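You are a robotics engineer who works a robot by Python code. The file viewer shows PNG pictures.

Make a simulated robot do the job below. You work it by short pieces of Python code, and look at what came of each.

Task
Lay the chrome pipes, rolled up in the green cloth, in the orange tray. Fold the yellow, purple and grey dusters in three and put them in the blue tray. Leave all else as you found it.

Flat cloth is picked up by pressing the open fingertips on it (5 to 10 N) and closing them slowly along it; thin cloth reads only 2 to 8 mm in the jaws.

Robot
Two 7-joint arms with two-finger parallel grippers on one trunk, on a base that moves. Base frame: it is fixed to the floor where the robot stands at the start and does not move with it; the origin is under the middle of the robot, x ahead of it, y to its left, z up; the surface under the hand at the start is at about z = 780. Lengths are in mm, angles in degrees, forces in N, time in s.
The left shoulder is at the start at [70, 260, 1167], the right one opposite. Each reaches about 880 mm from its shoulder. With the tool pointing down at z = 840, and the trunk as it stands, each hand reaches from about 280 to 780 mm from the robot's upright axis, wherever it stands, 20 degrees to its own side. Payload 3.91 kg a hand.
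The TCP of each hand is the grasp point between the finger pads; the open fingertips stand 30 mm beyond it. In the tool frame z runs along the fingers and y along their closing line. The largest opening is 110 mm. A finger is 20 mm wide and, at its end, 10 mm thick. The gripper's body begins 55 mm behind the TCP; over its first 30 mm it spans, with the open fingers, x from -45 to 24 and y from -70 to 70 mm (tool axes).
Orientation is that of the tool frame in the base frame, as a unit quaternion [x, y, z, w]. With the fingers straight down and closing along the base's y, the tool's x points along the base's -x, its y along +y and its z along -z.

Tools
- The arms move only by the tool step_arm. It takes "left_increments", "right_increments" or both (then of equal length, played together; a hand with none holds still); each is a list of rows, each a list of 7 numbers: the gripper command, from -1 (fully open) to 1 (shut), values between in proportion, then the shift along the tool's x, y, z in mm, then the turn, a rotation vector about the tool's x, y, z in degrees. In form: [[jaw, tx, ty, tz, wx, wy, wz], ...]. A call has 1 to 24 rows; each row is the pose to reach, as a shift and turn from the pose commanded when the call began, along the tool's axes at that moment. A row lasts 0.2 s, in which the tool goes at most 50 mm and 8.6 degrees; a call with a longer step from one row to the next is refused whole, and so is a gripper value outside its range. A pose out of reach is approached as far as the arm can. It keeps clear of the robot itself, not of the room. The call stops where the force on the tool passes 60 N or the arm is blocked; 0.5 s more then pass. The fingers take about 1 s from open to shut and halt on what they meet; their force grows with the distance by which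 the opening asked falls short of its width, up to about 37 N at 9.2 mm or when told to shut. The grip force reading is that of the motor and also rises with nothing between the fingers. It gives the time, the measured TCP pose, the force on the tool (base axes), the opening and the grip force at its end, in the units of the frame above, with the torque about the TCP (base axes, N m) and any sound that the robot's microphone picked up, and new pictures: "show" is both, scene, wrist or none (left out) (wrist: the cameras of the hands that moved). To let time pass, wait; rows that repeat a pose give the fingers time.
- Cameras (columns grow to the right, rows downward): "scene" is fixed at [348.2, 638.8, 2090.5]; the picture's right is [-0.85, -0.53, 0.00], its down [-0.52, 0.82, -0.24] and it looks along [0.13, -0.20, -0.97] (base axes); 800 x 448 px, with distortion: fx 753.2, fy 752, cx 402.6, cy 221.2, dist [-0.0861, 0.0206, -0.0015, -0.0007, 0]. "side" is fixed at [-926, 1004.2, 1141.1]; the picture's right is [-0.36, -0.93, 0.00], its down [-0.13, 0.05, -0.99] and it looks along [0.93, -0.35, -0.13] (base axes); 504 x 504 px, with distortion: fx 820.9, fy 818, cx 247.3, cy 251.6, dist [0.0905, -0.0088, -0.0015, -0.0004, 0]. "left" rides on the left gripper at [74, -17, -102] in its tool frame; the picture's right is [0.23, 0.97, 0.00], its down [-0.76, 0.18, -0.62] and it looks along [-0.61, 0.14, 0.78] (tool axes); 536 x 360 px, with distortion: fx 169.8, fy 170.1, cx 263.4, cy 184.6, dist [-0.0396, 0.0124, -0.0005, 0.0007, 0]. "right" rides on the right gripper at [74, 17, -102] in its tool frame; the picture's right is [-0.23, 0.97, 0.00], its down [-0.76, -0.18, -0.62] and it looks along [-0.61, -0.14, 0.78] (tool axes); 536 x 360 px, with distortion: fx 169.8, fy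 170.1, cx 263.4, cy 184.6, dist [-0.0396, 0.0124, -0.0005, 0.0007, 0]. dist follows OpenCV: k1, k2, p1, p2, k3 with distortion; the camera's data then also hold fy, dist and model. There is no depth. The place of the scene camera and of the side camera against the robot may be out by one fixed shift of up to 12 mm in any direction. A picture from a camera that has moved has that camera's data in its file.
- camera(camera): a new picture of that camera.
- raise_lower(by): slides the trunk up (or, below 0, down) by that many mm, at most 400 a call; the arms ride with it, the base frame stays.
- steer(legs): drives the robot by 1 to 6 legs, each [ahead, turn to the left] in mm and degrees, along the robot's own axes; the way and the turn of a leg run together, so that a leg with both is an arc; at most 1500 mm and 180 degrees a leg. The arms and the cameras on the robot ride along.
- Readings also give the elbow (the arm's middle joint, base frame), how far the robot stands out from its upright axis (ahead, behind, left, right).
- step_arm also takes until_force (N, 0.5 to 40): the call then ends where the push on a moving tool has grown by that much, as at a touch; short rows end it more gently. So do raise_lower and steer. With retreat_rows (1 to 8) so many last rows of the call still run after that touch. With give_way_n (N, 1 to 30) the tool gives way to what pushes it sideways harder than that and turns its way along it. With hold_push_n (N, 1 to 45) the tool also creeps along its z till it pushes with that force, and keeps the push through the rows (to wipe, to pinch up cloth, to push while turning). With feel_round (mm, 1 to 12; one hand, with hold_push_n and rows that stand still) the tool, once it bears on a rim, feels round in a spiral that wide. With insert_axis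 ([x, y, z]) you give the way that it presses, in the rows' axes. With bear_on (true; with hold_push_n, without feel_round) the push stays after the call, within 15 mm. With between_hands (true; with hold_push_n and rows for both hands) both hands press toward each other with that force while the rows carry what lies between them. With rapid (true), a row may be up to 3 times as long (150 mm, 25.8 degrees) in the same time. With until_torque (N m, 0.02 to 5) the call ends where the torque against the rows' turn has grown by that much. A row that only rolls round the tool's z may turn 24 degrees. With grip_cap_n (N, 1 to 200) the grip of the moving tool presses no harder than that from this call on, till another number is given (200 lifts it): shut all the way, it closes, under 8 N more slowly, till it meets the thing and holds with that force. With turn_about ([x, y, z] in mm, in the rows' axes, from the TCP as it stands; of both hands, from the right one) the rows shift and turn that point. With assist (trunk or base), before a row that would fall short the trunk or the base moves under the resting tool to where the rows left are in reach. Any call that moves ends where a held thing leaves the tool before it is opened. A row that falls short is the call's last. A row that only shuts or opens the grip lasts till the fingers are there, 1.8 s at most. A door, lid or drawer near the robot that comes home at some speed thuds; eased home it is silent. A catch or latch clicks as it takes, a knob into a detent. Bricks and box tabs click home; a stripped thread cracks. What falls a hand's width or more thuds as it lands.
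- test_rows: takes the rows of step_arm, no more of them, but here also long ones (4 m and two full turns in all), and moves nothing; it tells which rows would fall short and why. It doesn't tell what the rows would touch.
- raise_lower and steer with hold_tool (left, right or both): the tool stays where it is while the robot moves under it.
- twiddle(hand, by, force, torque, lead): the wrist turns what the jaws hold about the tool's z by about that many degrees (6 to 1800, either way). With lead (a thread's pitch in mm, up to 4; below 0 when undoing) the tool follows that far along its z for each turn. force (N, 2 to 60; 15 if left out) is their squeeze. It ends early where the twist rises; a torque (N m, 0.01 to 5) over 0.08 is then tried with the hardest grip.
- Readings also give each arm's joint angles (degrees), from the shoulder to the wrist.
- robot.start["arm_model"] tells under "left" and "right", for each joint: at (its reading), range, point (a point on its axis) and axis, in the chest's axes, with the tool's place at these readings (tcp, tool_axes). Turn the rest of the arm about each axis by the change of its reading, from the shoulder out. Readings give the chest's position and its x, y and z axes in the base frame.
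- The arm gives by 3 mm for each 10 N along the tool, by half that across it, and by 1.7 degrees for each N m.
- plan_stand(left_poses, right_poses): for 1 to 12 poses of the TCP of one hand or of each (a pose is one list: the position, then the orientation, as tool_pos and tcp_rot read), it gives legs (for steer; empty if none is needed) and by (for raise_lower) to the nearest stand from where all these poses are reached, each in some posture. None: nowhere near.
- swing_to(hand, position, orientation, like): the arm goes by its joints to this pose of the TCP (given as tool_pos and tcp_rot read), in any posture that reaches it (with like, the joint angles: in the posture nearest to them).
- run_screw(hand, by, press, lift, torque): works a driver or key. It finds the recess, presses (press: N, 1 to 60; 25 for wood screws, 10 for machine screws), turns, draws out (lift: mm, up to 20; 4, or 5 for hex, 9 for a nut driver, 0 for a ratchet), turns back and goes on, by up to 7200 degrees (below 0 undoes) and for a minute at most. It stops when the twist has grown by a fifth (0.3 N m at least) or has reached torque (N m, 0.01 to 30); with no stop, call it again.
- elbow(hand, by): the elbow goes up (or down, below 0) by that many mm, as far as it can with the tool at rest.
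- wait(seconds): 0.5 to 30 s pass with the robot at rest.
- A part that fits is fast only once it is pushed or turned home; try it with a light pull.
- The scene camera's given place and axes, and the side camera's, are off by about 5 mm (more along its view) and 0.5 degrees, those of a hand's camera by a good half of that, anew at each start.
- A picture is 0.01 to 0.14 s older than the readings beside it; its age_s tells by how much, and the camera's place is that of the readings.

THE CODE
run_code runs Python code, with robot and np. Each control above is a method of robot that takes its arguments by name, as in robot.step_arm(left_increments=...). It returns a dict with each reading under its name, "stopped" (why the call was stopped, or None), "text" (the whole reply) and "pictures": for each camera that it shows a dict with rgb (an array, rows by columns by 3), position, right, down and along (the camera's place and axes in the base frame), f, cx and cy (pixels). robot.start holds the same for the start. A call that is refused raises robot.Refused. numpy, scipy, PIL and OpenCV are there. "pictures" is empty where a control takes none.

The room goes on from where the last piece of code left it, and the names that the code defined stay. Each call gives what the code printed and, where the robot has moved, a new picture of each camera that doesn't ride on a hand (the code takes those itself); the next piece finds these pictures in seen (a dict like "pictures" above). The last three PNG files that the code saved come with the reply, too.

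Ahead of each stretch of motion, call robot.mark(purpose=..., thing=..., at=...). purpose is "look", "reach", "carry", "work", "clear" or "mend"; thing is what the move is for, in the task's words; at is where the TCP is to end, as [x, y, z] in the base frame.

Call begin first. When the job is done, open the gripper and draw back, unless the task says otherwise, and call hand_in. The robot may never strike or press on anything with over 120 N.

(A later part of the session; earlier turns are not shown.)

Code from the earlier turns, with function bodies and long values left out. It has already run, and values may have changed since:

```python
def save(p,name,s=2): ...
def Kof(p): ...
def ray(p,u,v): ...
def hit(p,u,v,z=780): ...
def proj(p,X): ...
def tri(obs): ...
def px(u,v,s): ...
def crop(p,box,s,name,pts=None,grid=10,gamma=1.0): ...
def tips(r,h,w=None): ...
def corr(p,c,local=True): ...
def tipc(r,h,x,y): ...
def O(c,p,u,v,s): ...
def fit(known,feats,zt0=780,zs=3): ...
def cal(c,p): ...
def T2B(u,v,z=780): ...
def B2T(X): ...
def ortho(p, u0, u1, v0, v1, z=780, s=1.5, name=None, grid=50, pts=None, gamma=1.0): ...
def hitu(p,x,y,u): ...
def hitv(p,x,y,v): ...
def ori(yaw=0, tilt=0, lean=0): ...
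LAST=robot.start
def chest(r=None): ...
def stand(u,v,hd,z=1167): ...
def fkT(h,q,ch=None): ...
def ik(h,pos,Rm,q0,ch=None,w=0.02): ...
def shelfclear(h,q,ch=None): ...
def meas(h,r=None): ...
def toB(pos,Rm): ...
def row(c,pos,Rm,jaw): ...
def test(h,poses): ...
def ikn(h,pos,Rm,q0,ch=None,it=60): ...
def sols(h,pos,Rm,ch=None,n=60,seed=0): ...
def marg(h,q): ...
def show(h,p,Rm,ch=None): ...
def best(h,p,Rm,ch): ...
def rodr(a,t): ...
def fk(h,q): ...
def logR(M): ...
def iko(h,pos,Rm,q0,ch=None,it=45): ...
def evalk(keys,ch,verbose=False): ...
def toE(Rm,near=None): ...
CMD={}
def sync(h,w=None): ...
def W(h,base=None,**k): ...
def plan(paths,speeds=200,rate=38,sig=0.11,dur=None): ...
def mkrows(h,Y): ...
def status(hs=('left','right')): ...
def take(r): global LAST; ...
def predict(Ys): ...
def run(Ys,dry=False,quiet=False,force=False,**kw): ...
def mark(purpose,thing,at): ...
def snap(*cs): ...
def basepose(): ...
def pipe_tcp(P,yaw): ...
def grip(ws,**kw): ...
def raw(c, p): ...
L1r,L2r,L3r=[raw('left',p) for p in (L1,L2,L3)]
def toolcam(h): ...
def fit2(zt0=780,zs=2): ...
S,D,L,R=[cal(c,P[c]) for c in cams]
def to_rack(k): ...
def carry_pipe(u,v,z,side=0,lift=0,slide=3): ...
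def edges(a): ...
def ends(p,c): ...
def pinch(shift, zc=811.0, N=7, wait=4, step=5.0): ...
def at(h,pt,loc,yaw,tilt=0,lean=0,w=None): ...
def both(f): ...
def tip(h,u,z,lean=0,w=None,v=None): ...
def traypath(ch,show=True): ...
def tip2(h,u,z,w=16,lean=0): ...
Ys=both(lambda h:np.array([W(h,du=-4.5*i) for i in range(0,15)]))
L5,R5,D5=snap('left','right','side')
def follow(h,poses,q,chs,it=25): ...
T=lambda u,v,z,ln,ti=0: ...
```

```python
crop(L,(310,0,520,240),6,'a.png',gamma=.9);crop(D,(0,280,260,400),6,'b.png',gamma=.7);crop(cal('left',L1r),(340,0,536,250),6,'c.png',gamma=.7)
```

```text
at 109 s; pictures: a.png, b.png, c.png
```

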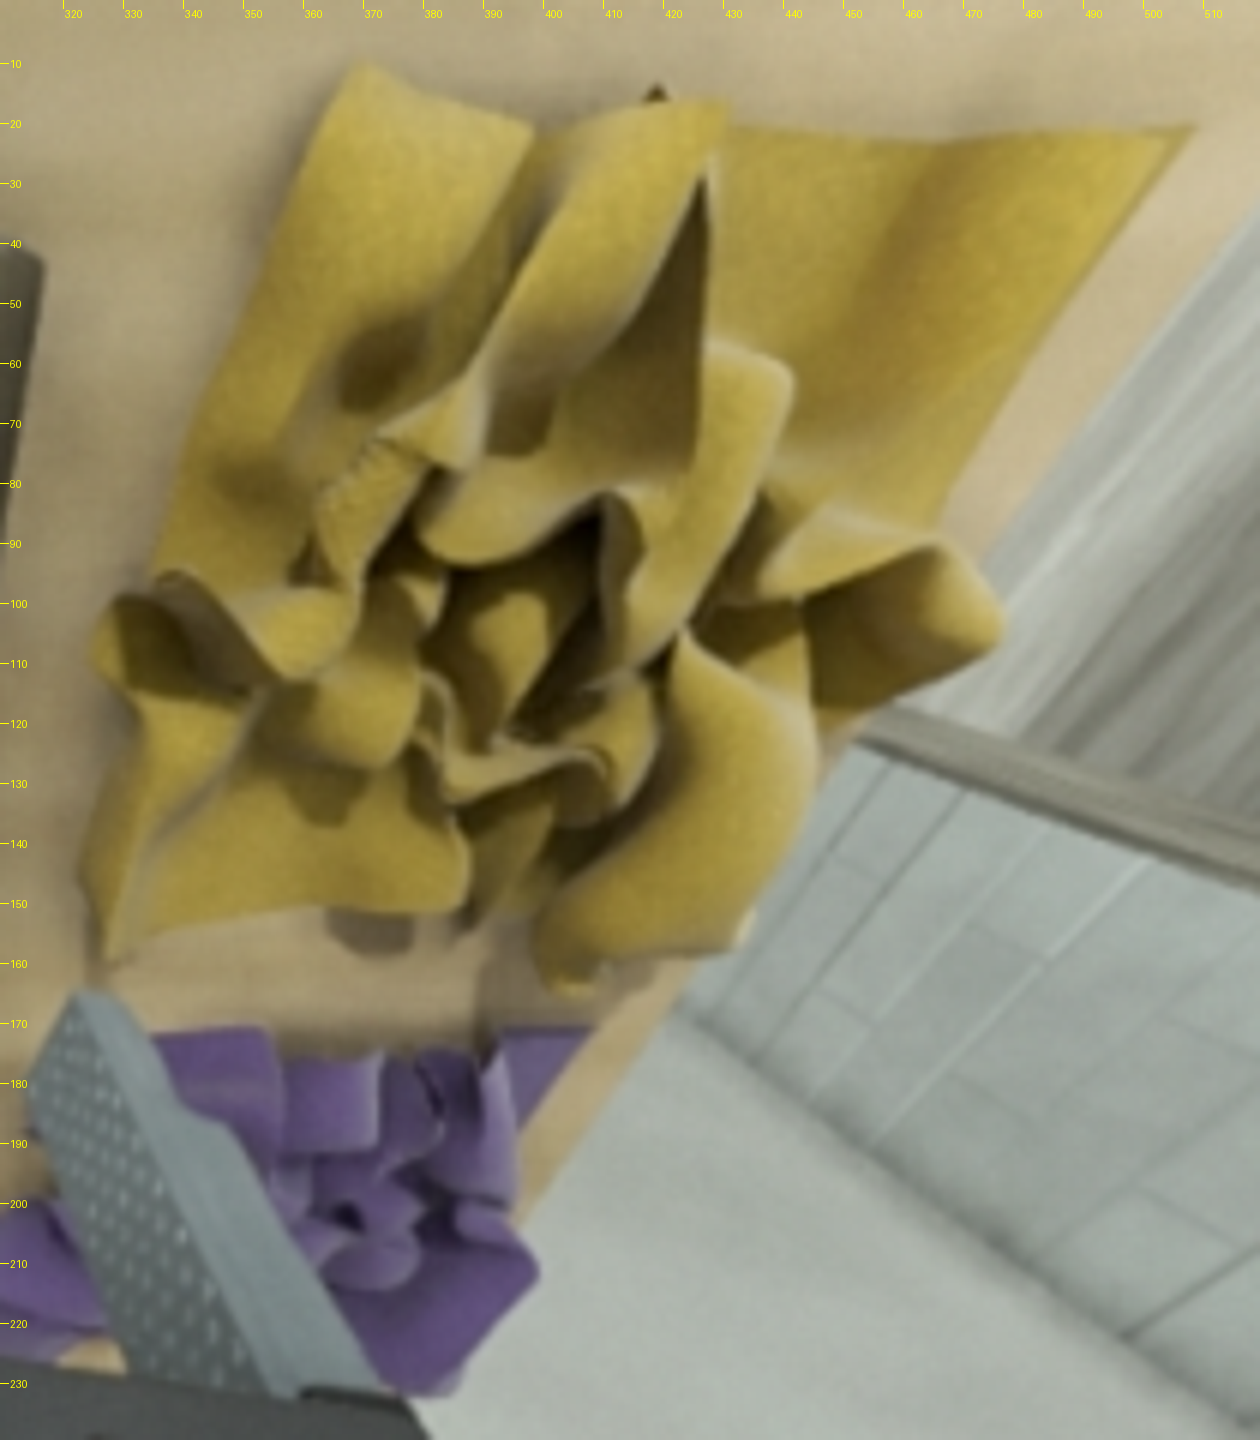

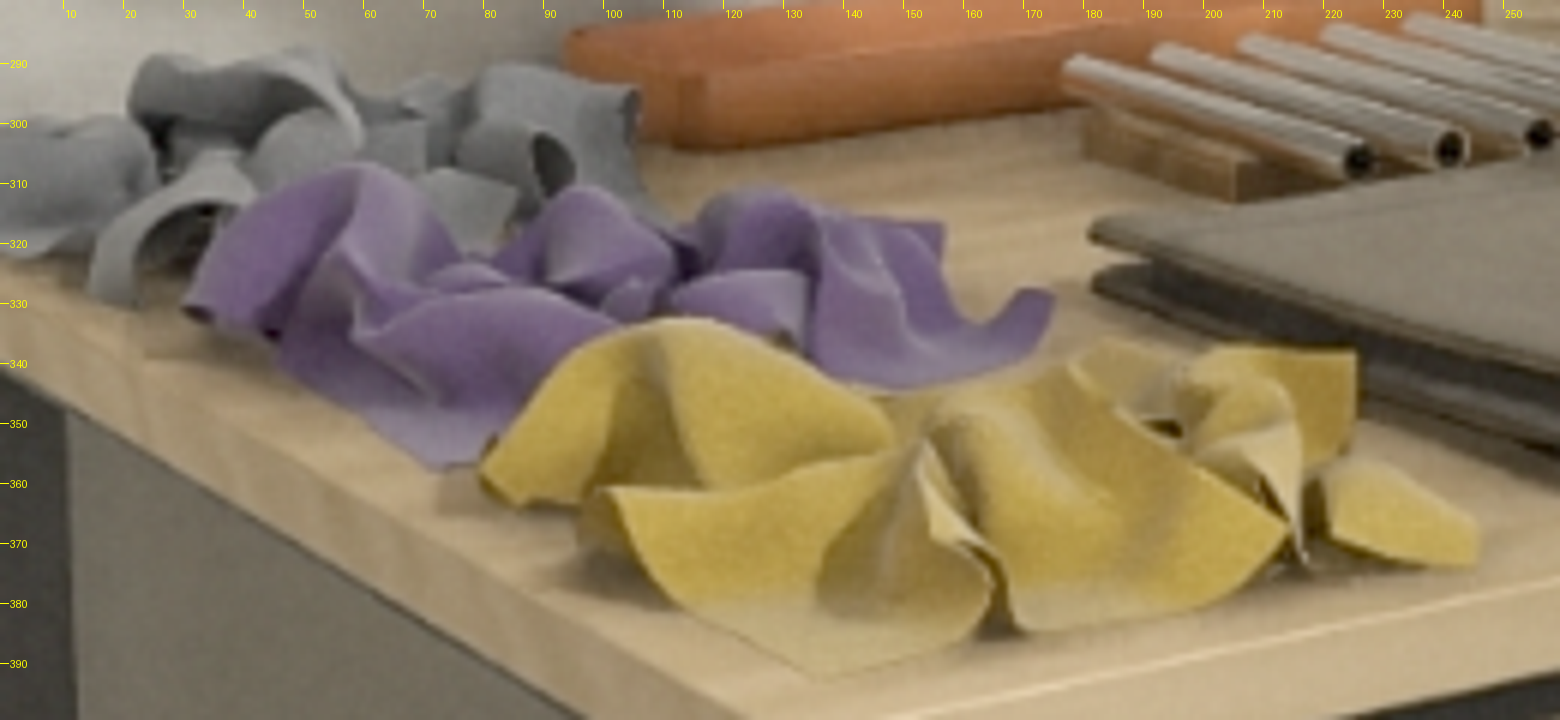

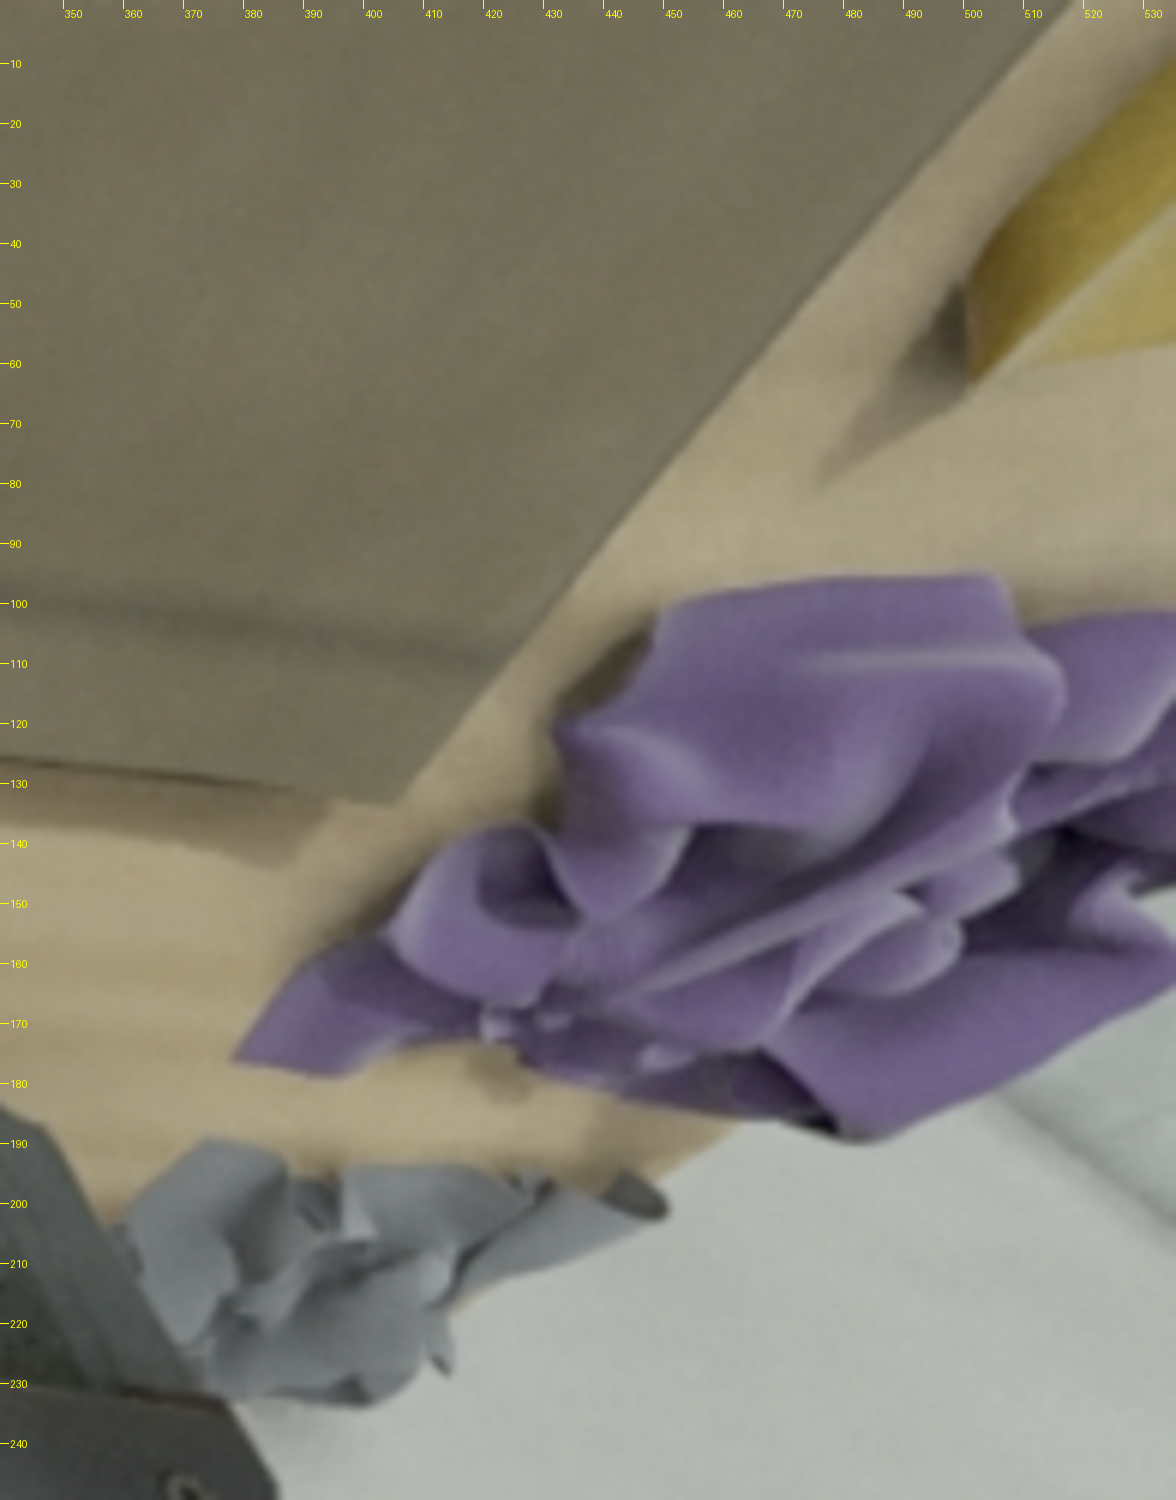

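```python
G=W('left',u=507,v=-85,z=855,yaw=-90,tilt=0,lean=0,w=92)
Ys=plan({'left':[W('left',dz=22,du=-3),W('left',u=490,v=-35,z=866,tilt=4,w=70),G],
         'right':[W('right',dz=24,du=-3,dv=-5),W('right',u=465,v=-270,z=905,tilt=3,w=30),W('right',u=450,v=-340,z=930,tilt=0,w=30)]},speeds=[80,180,150])
mark('reach','green cloth with the pipes',W('left',G,z=811))
run(Ys)
L5,R5,D5=snap('left','right','side')
ortho(L5,440,640,-200,80,z=795,s=4,name='a.png',grid=10,gamma=.65);save(R5,'b.png',2);crop(D5,(320,240,504,330),8,'c.png',gamma=.6)
```

```text
left at [507.1 -84.8 854.6] [-90.3   0.1  -0.2] w 91.3 gf 0.1 F [ 0.2  0.3 -0.2] q [97, -4, -111, 89, -69, 7, 100] shelf (138, 'upper')
right at [ 450.2 -340.   930.1] [-270.3   -0.1    0.2] w 30.7 gf 0.0 F [-0.2 -0.3 -0.5] q [111, 39, -116, 119, -72, 8, 70] shelf (194, 'j5')
at 111 s; pictures: scene, side, a.png, b.png, c.png
```

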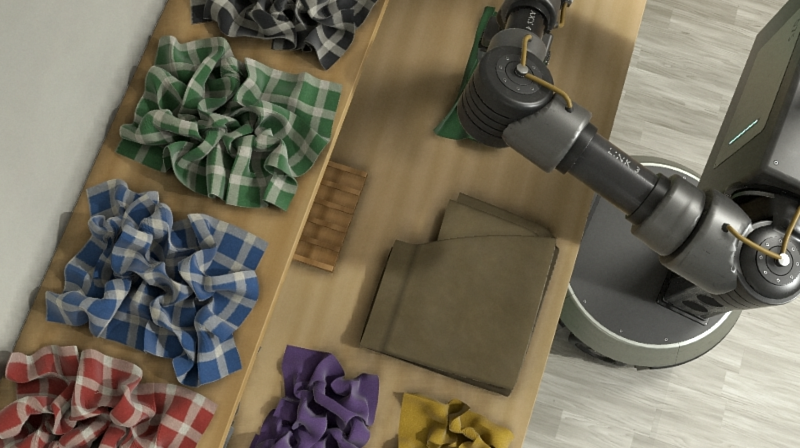

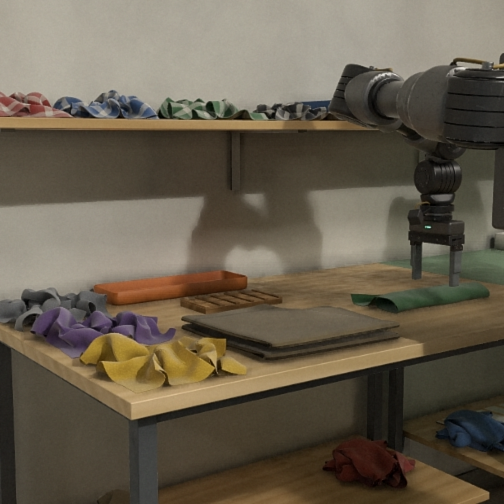

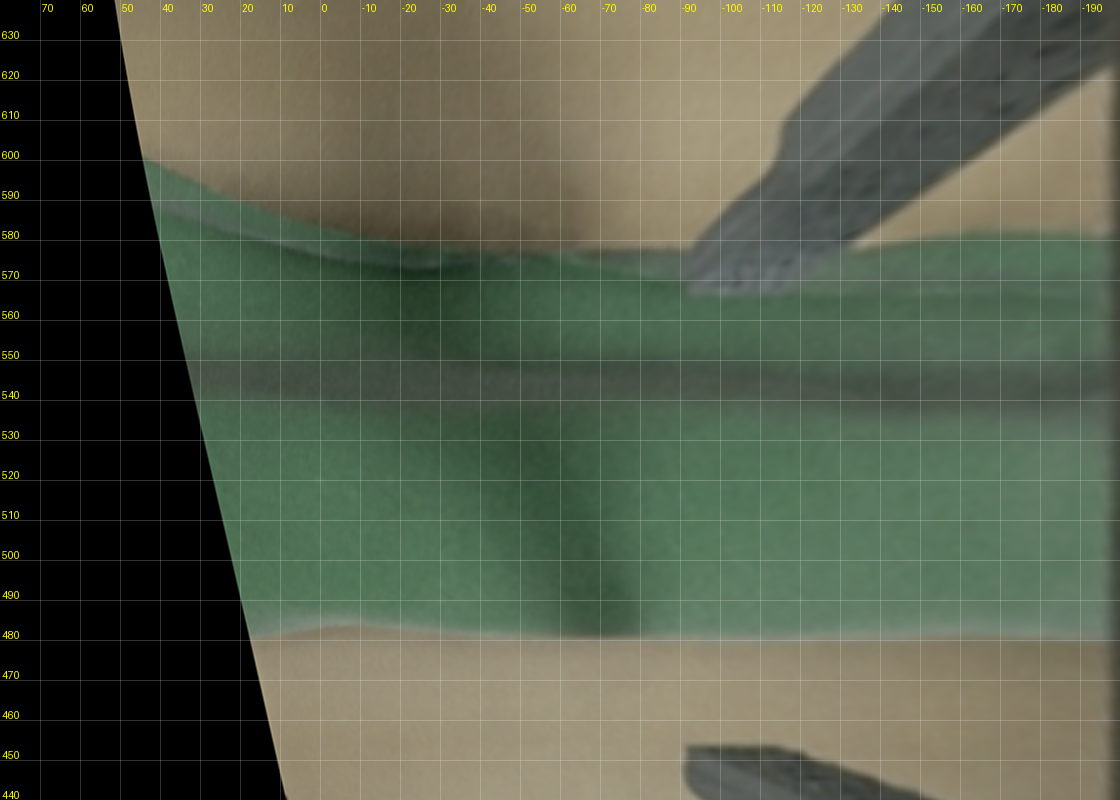

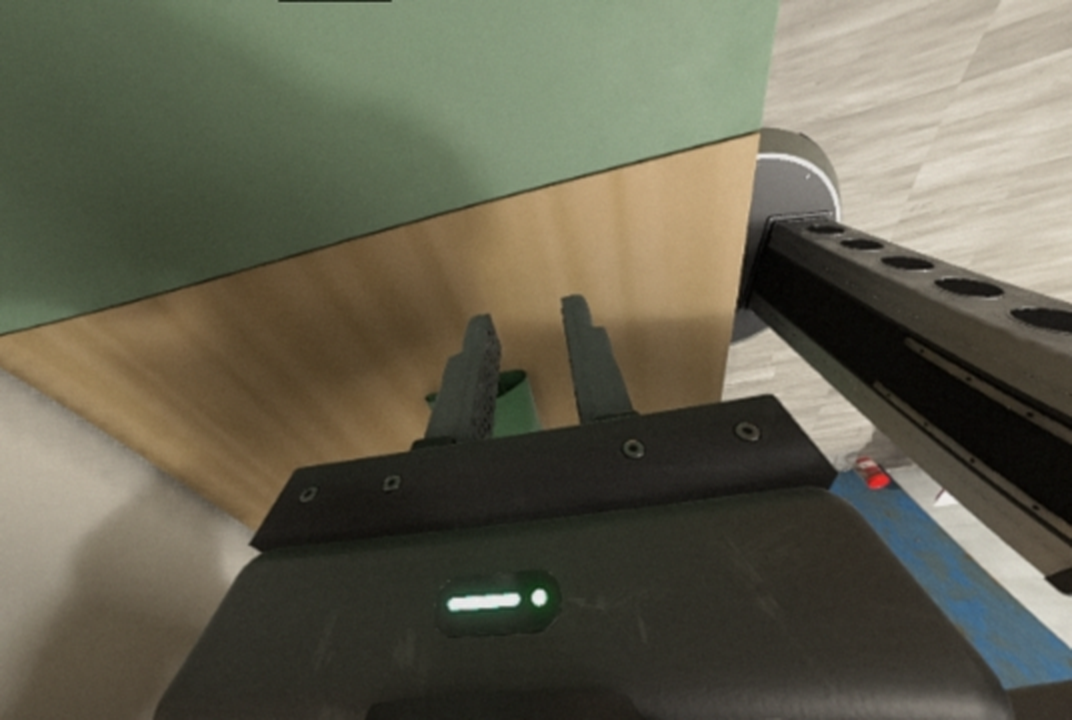

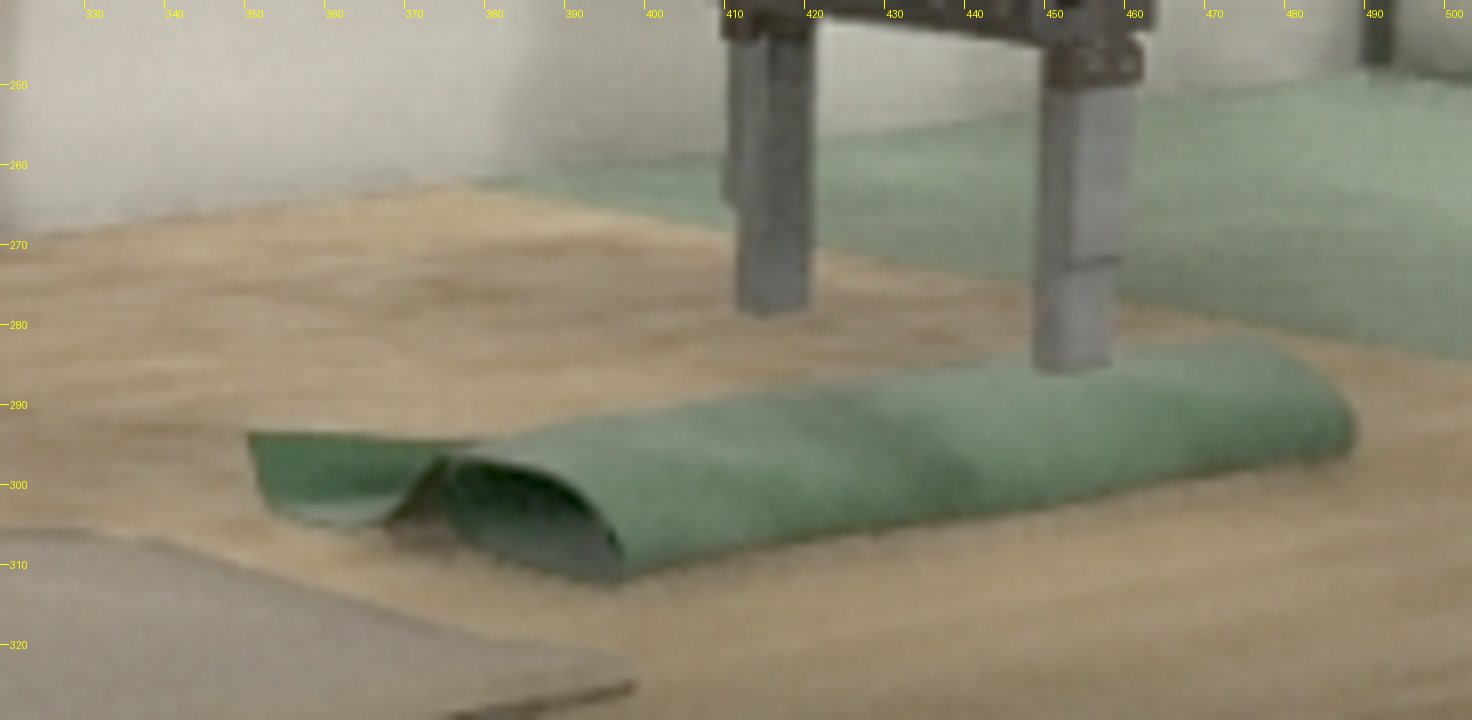

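```python
run(plan({'left':[W('left',u=511,z=835,w=84),W('left',u=511,z=816,w=82)]},speeds=60),quiet=True)
run(plan({'left':[W('left',z=812.3)]},speeds=15,sig=0),until_force=3)
Y=np.array([W('left',w=w) for w in (76,70,64,58,52,46,40,30,15,0,0,0)])
run({'left':Y},grip_cap_n=24)
print(LAST['left_wrist_torque'])
L5,D5=snap('left','side')
crop(L5,(130,0,400,230),4,'a.png',gamma=.65);crop(D5,(320,240,504,330),8,'c.png',gamma=.6)
```

```text
left at [511.7 -85.2 812.1] [-90.3  -0.   -0.2] w 84.0 gf 0.1 F [-0.1  0.3  0.3] q [93, -5, -115, 85, -66, 5, 98] shelf (139, 'upper')
left at [511.2 -85.1 812. ] [-90.3  -0.   -0.3] w 47.6 gf 22.1 F [-0.1  0.2  0.2] q [93, -5, -114, 85, -66, 5, 98] shelf (139, 'upper')
[-0.01, -0.01, -0.01]
at 117 s; pictures: scene, side, a.png, c.png
```

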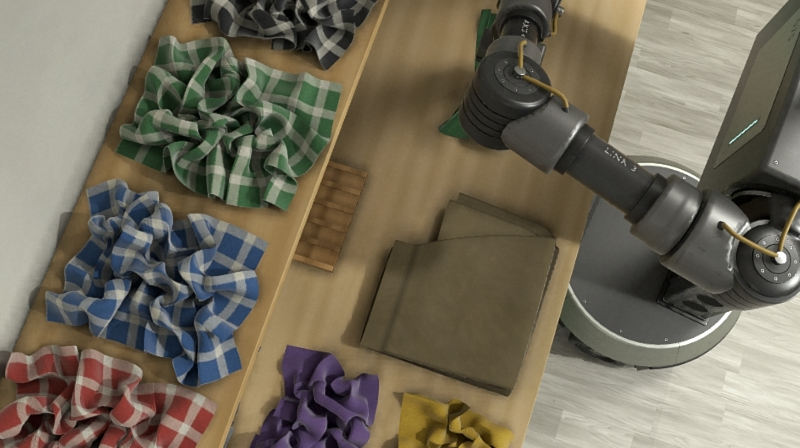

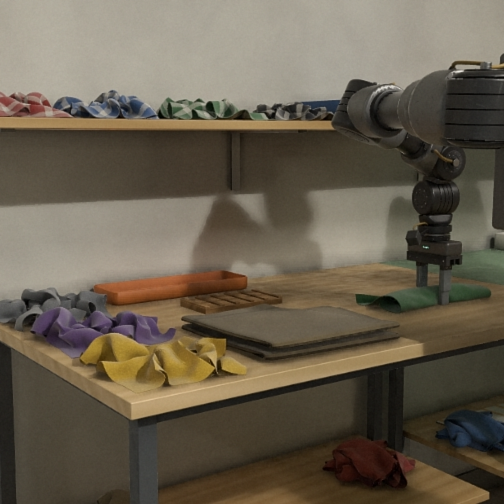

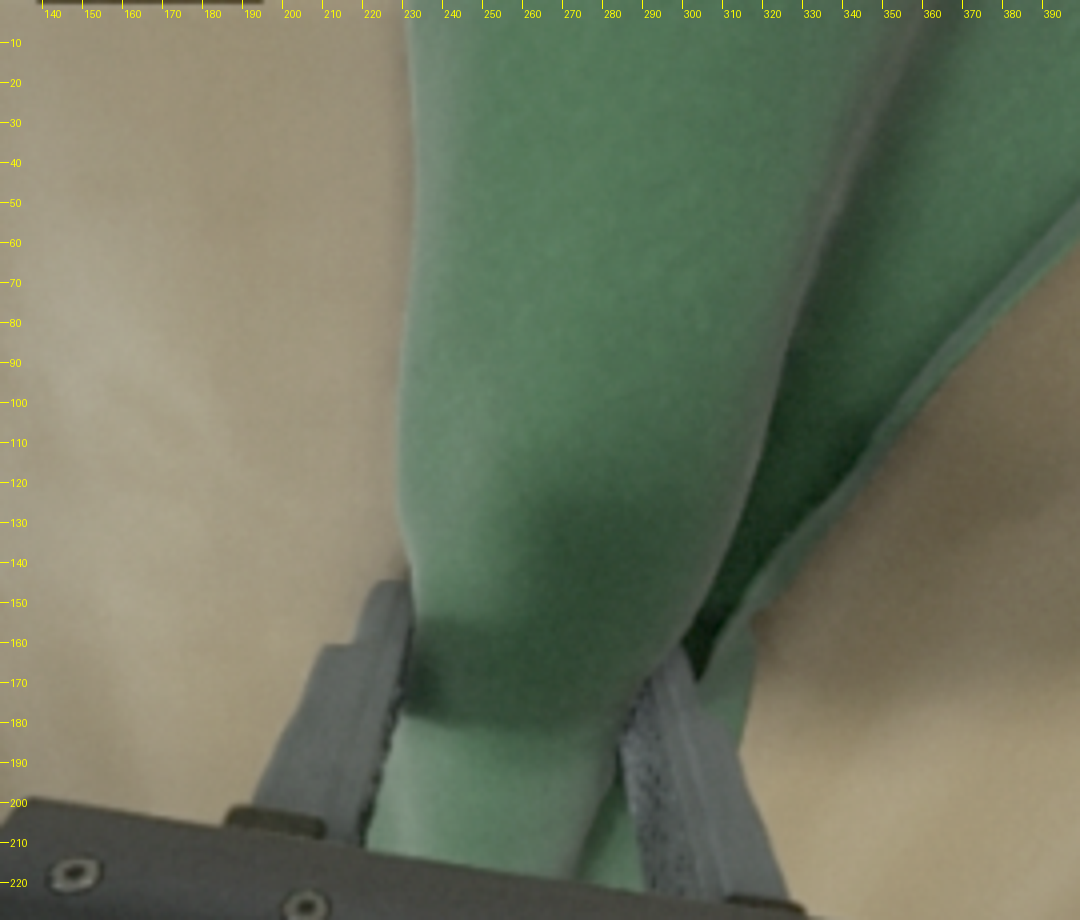

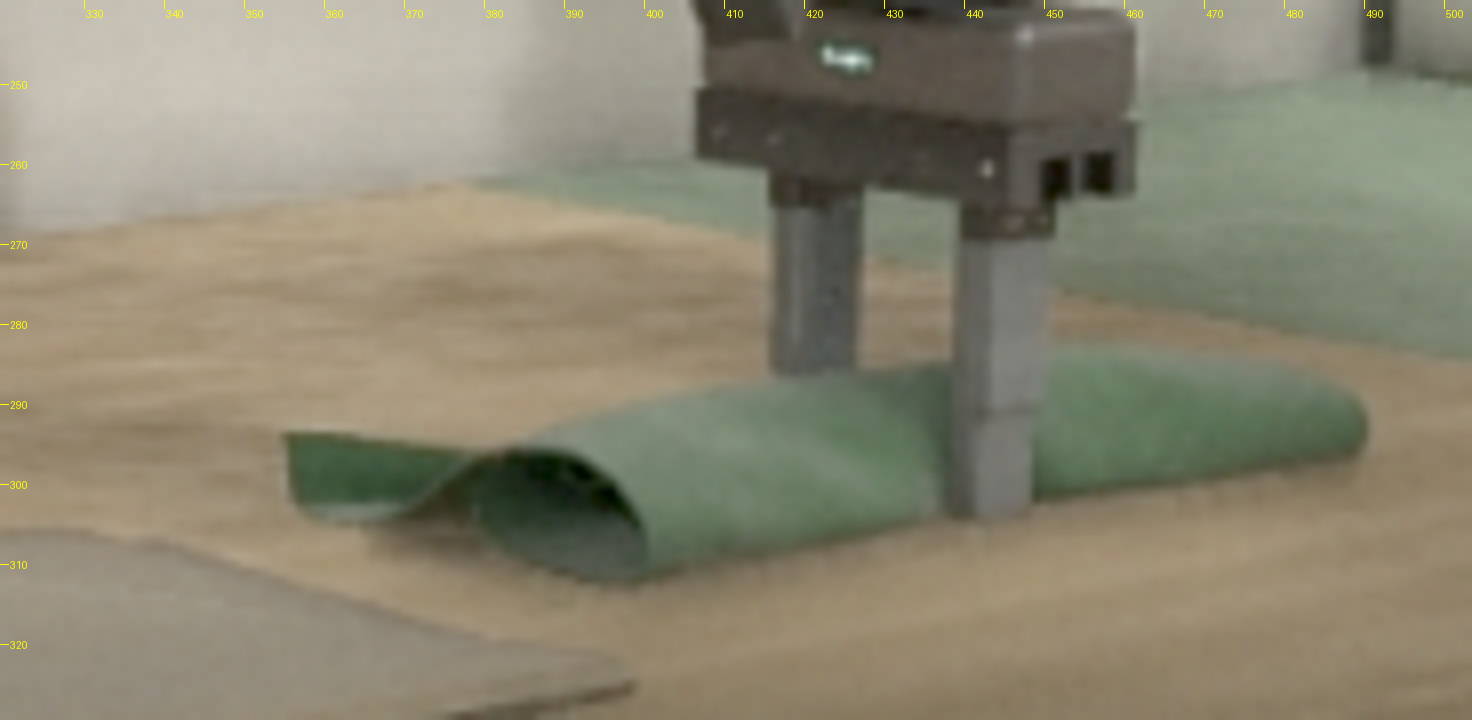

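```python
mark('carry','green cloth with the pipes',(916,304,825))
run(plan({'left':[W('left',dz=22)]},speeds=25))
print(LAST['left_wrist_torque'])
L5,D5=snap('left','side')
crop(L5,(130,0,400,230),4,'a.png',gamma=.65);crop(D5,(320,240,504,330),8,'c.png',gamma=.6)
```

```text
left at [511.7 -85.3 832.8] [-90.3   0.   -0.4] w 21.1 gf 20.1 F [ 0.   0.2 -3.4] q [95, -4, -113, 86, -67, 7, 99] shelf (138, 'upper')
[-0.05, -0.01, 0.01]
at 119 s; pictures: scene, side, a.png, c.png
```

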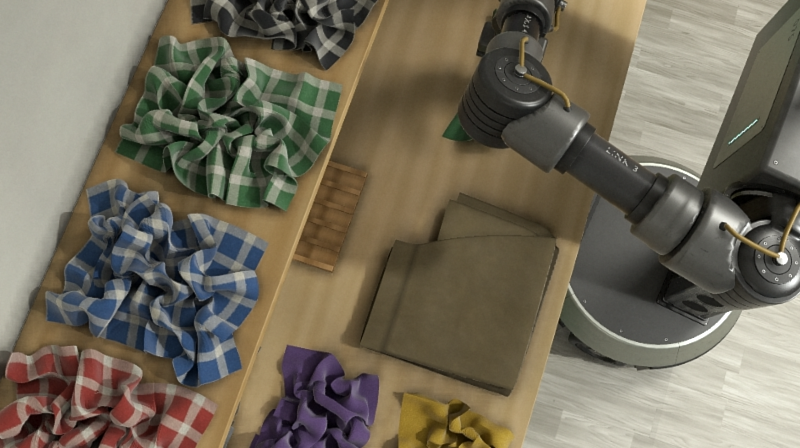

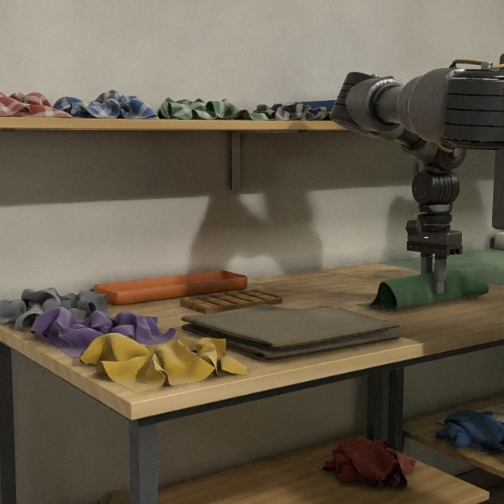

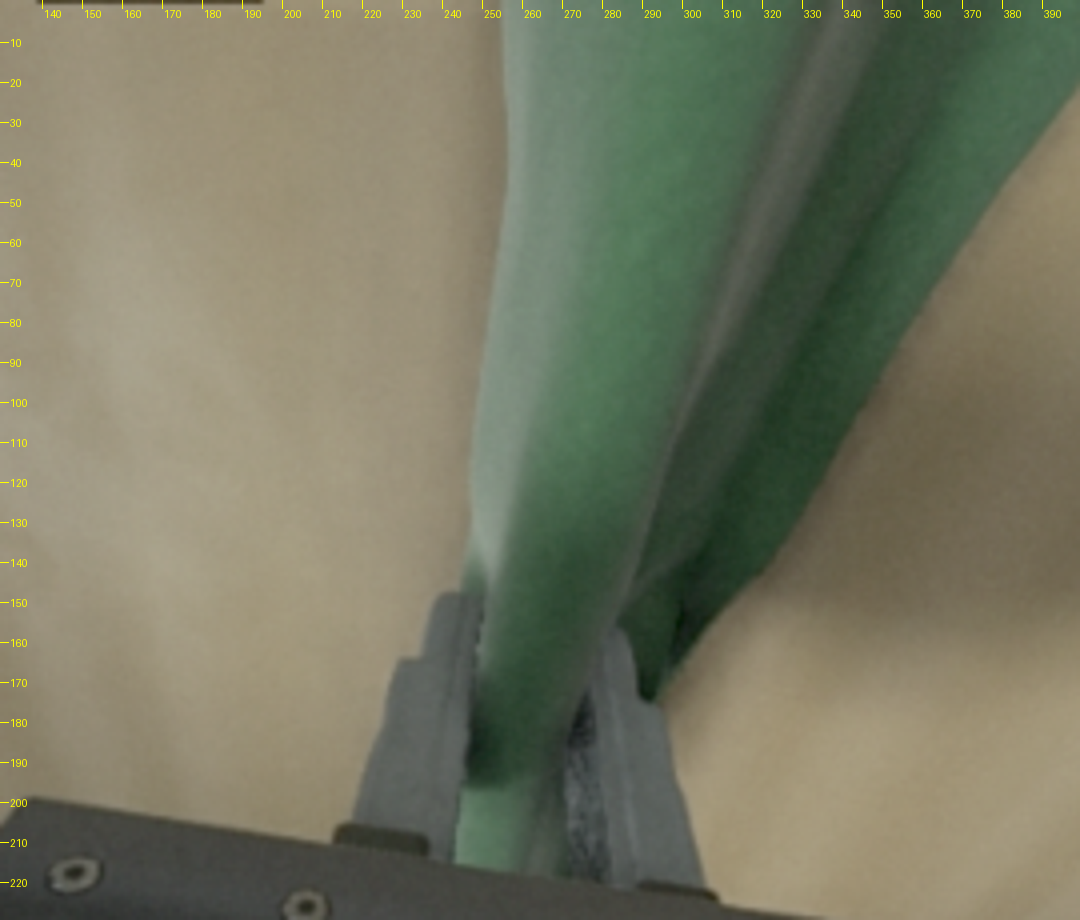

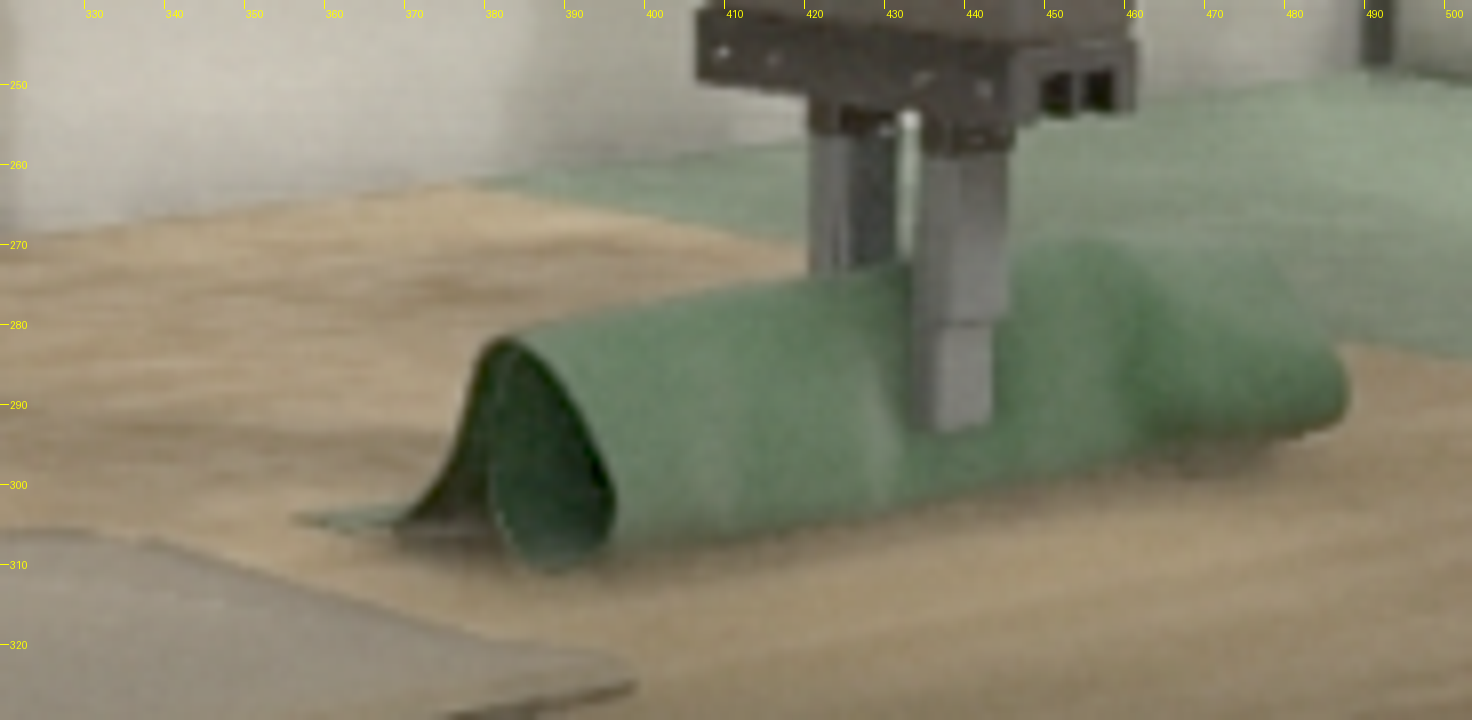

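```python
run(plan({'left':[W('left',dz=22)]},speeds=25))
print(LAST['left_wrist_torque'])
L5,D5,R5=snap('left','side','right')
crop(L5,(130,0,400,230),4,'a.png',gamma=.65);crop(D5,(320,230,504,330),8,'c.png',gamma=.5);crop(R5,(190,150,300,230),10,'b.png',gamma=.5)
```

```text
left at [511.6 -84.6 855.7] [-90.3  -0.2   0. ] w 19.2 gf 20.1 F [-0.2  0.1 -3.4] q [97, -4, -111, 88, -69, 8, 100] shelf (138, 'upper')
[-0.05, -0.02, -0.01]
at 122 s; pictures: scene, side, a.png, c.png, b.png
```

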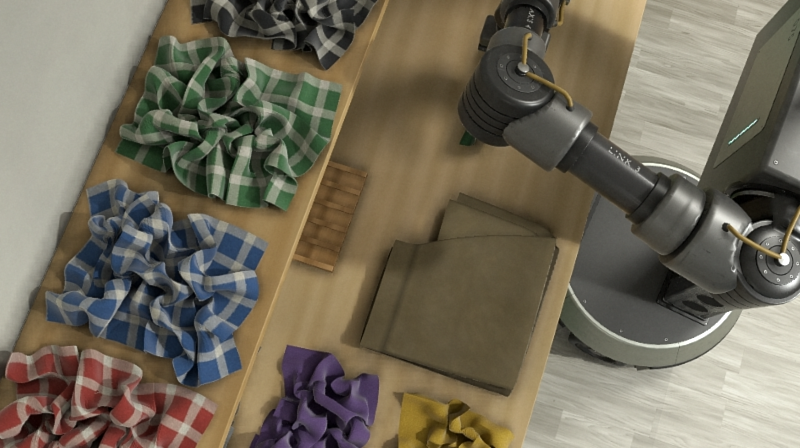

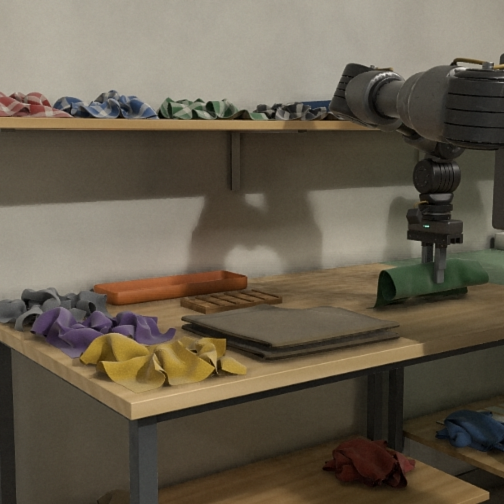

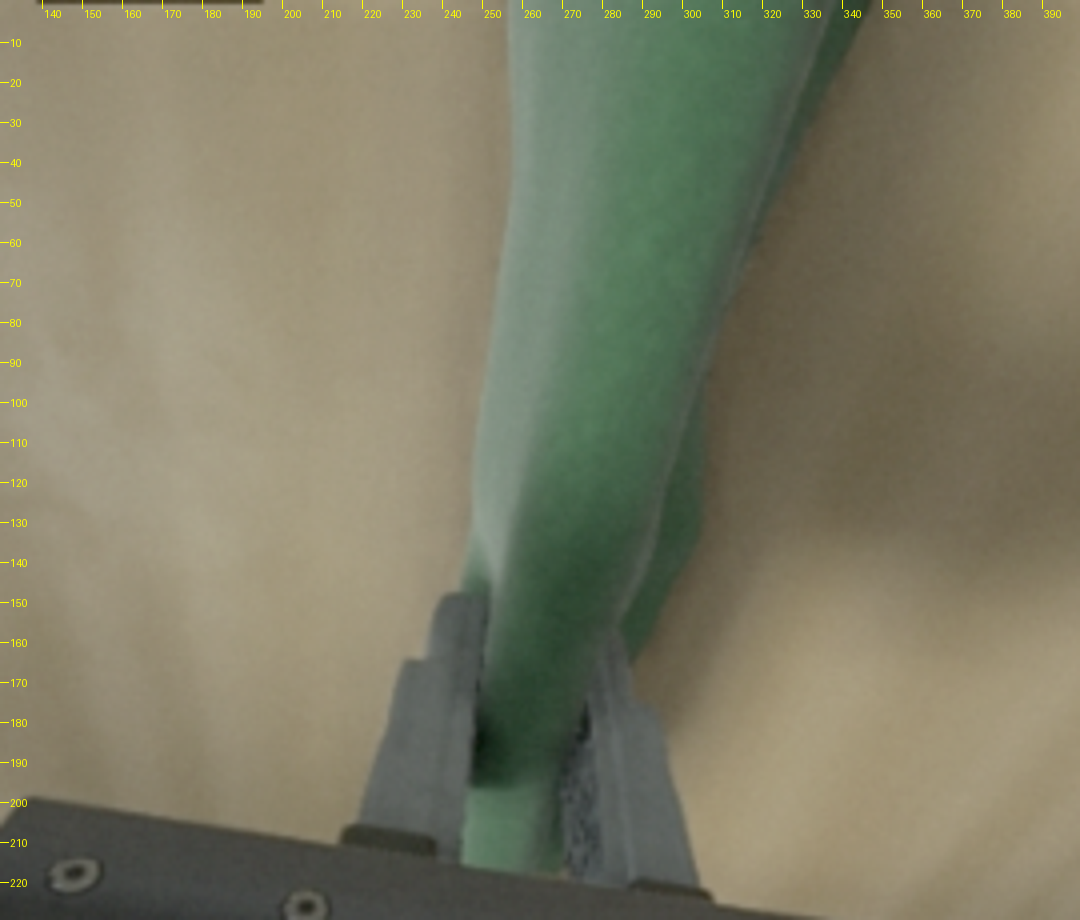

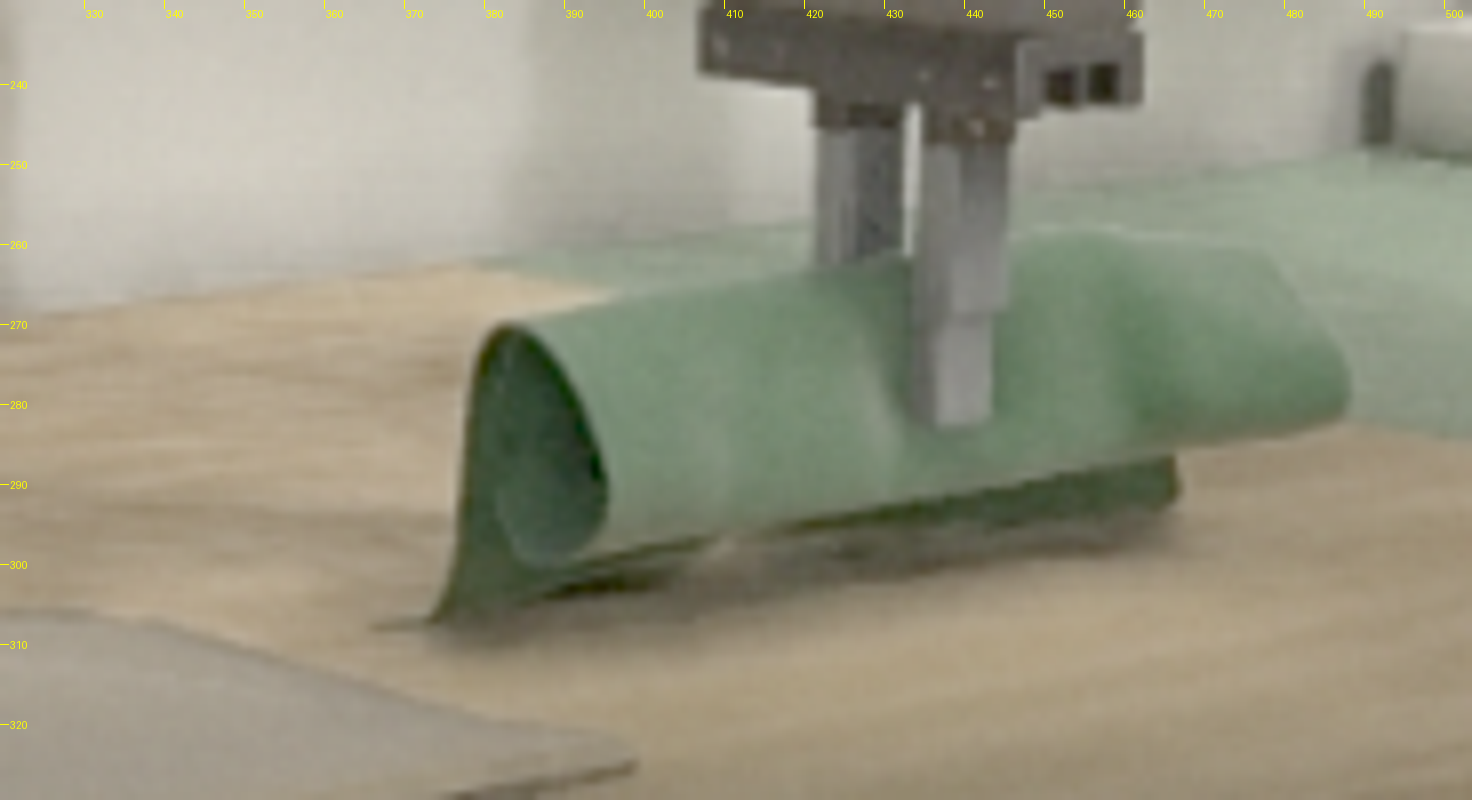

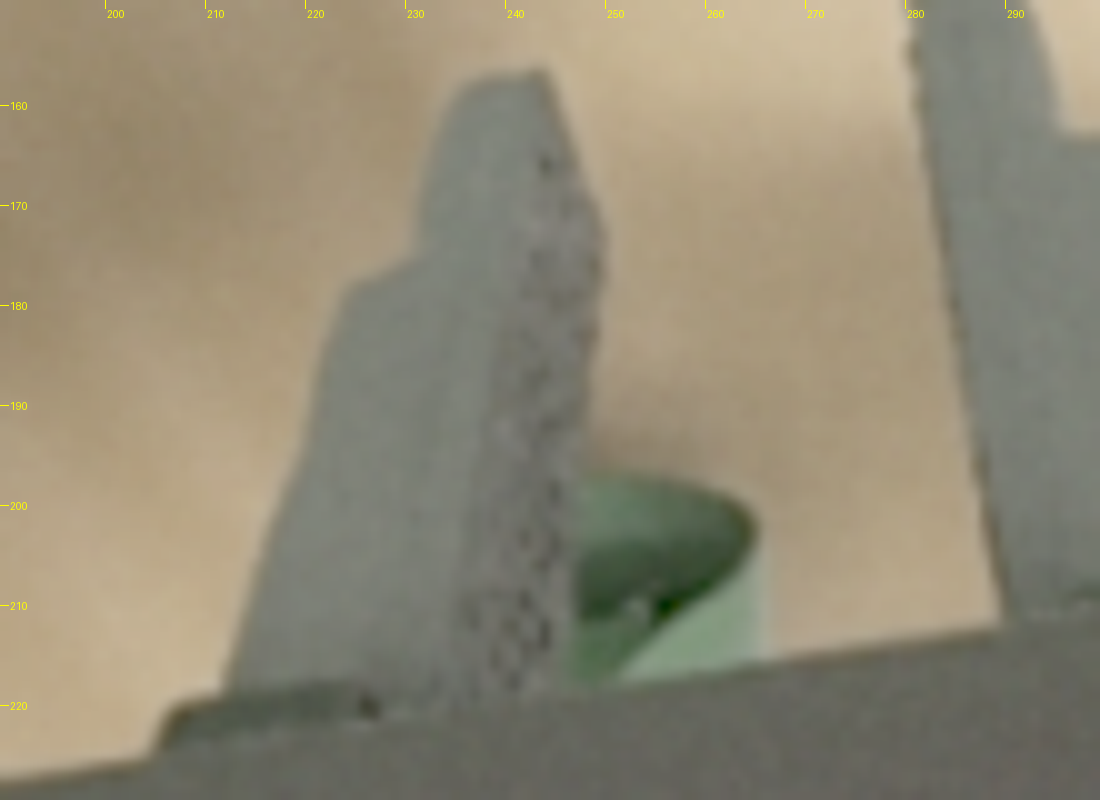

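```python
take(robot.raise_lower(by=80));print(LAST['stopped']);sync('left');sync('right');status()
Ys=plan({'left':[T(580,60,902,8),T(680,250,885,20),T(722,314,852,25)]},speeds=[130,130,80],rate=20,sig=.18)
run(Ys,dry=True);run(Ys)
print(LAST['left_elbow'],LAST['left_wrist_torque'])
x=CMD['left'];
for q in sols('left',x[:3],ori(*x[3:6]),n=50): print(q.round(),marg('left',q),fkT('left',q)[2][3].round(),shelfclear('left',q))
L5,D5=snap('left','side')
save(L5,'a.png',2);crop(D5,(70,200,330,330),6,'c.png',gamma=.6)
```

```text
None
left at [512.  -85.6 935.1] [-90.3  -0.1  -0.1] w 18.7 gf 22.6 F [ 0.1 -0.  -3.3] q [98, -4, -112, 88, -68, 8, 100] shelf (132, 'j5')
right at [ 451.  -339.8 1009.3] [-270.3   -0.2    0.3] w 30.7 gf 0.0 F [ 0.2 -0.   0.1] q [111, 39, -116, 119, -72, 8, 70] shelf (168, 'body')
 predict left 23 rows; shelf (35, 'j5') (32, 'j5') margin 18 end q [  84.   49. -105.   85.  -51.  -19.   41.]
  every row is in reach
left at [707.4 315.3 879.4] [-89.9  -0.2  24.8] w 18.7 gf 22.4 F [-0.2  0.  -3.3] q [93, 46, -123, 86, -42, -15, 48] shelf (35, 'j5')
[328.0, 548.0, 1244.0] [-0.03, 0.02, 0.0]
[ 30.   4.  24.  88. -23. -94. -84.] 21 [352. 253. 936.] (58, 'j5')
[ 37.   8.  33.  78. -81. -93. -36.] 3 [388. 275. 967.] (58, 'j5')
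[  38.    7.    2.   77.   81.  -93. -167.] 3 [393. 253. 969.] (58, 'j5')
[ 46.  39. -29.  78. -80. -49.  14.] 4 [ 400.  435. 1056.] (32, 'j5')
[ 56.  46. -55.  80. -71. -36.  23.] 13 [ 411.  462. 1107.] (28, 'fore')
[ 69.  49. -78.  83. -62. -28.  31.] 22 [ 423.  471. 1154.] (29, 'j5')
[ 78. -17.  95.  82.  65. -30. 129.] 6 [ 482.  112. 1169.] (17, 'fore')
[  86.   48. -109.   85.  -49.  -18.   42.] 35 [ 442.  464. 1216.] (32, 'fore')
[ 91. -13. 119.  85.  50. -19. 117.] 10 [ 498.  134. 1236.] (26, 'j5')
[ 103.   38. -147.   88.  -28.  -10.   58.] 0 [ 470.  416. 1290.] (37, 'j5')
[103.  -1. 147.  88.  29. -10. 100.] 0 [ 507.  199. 1305.] (36, 'j5')
at 130 s; pictures: scene, side, a.png, c.png
```

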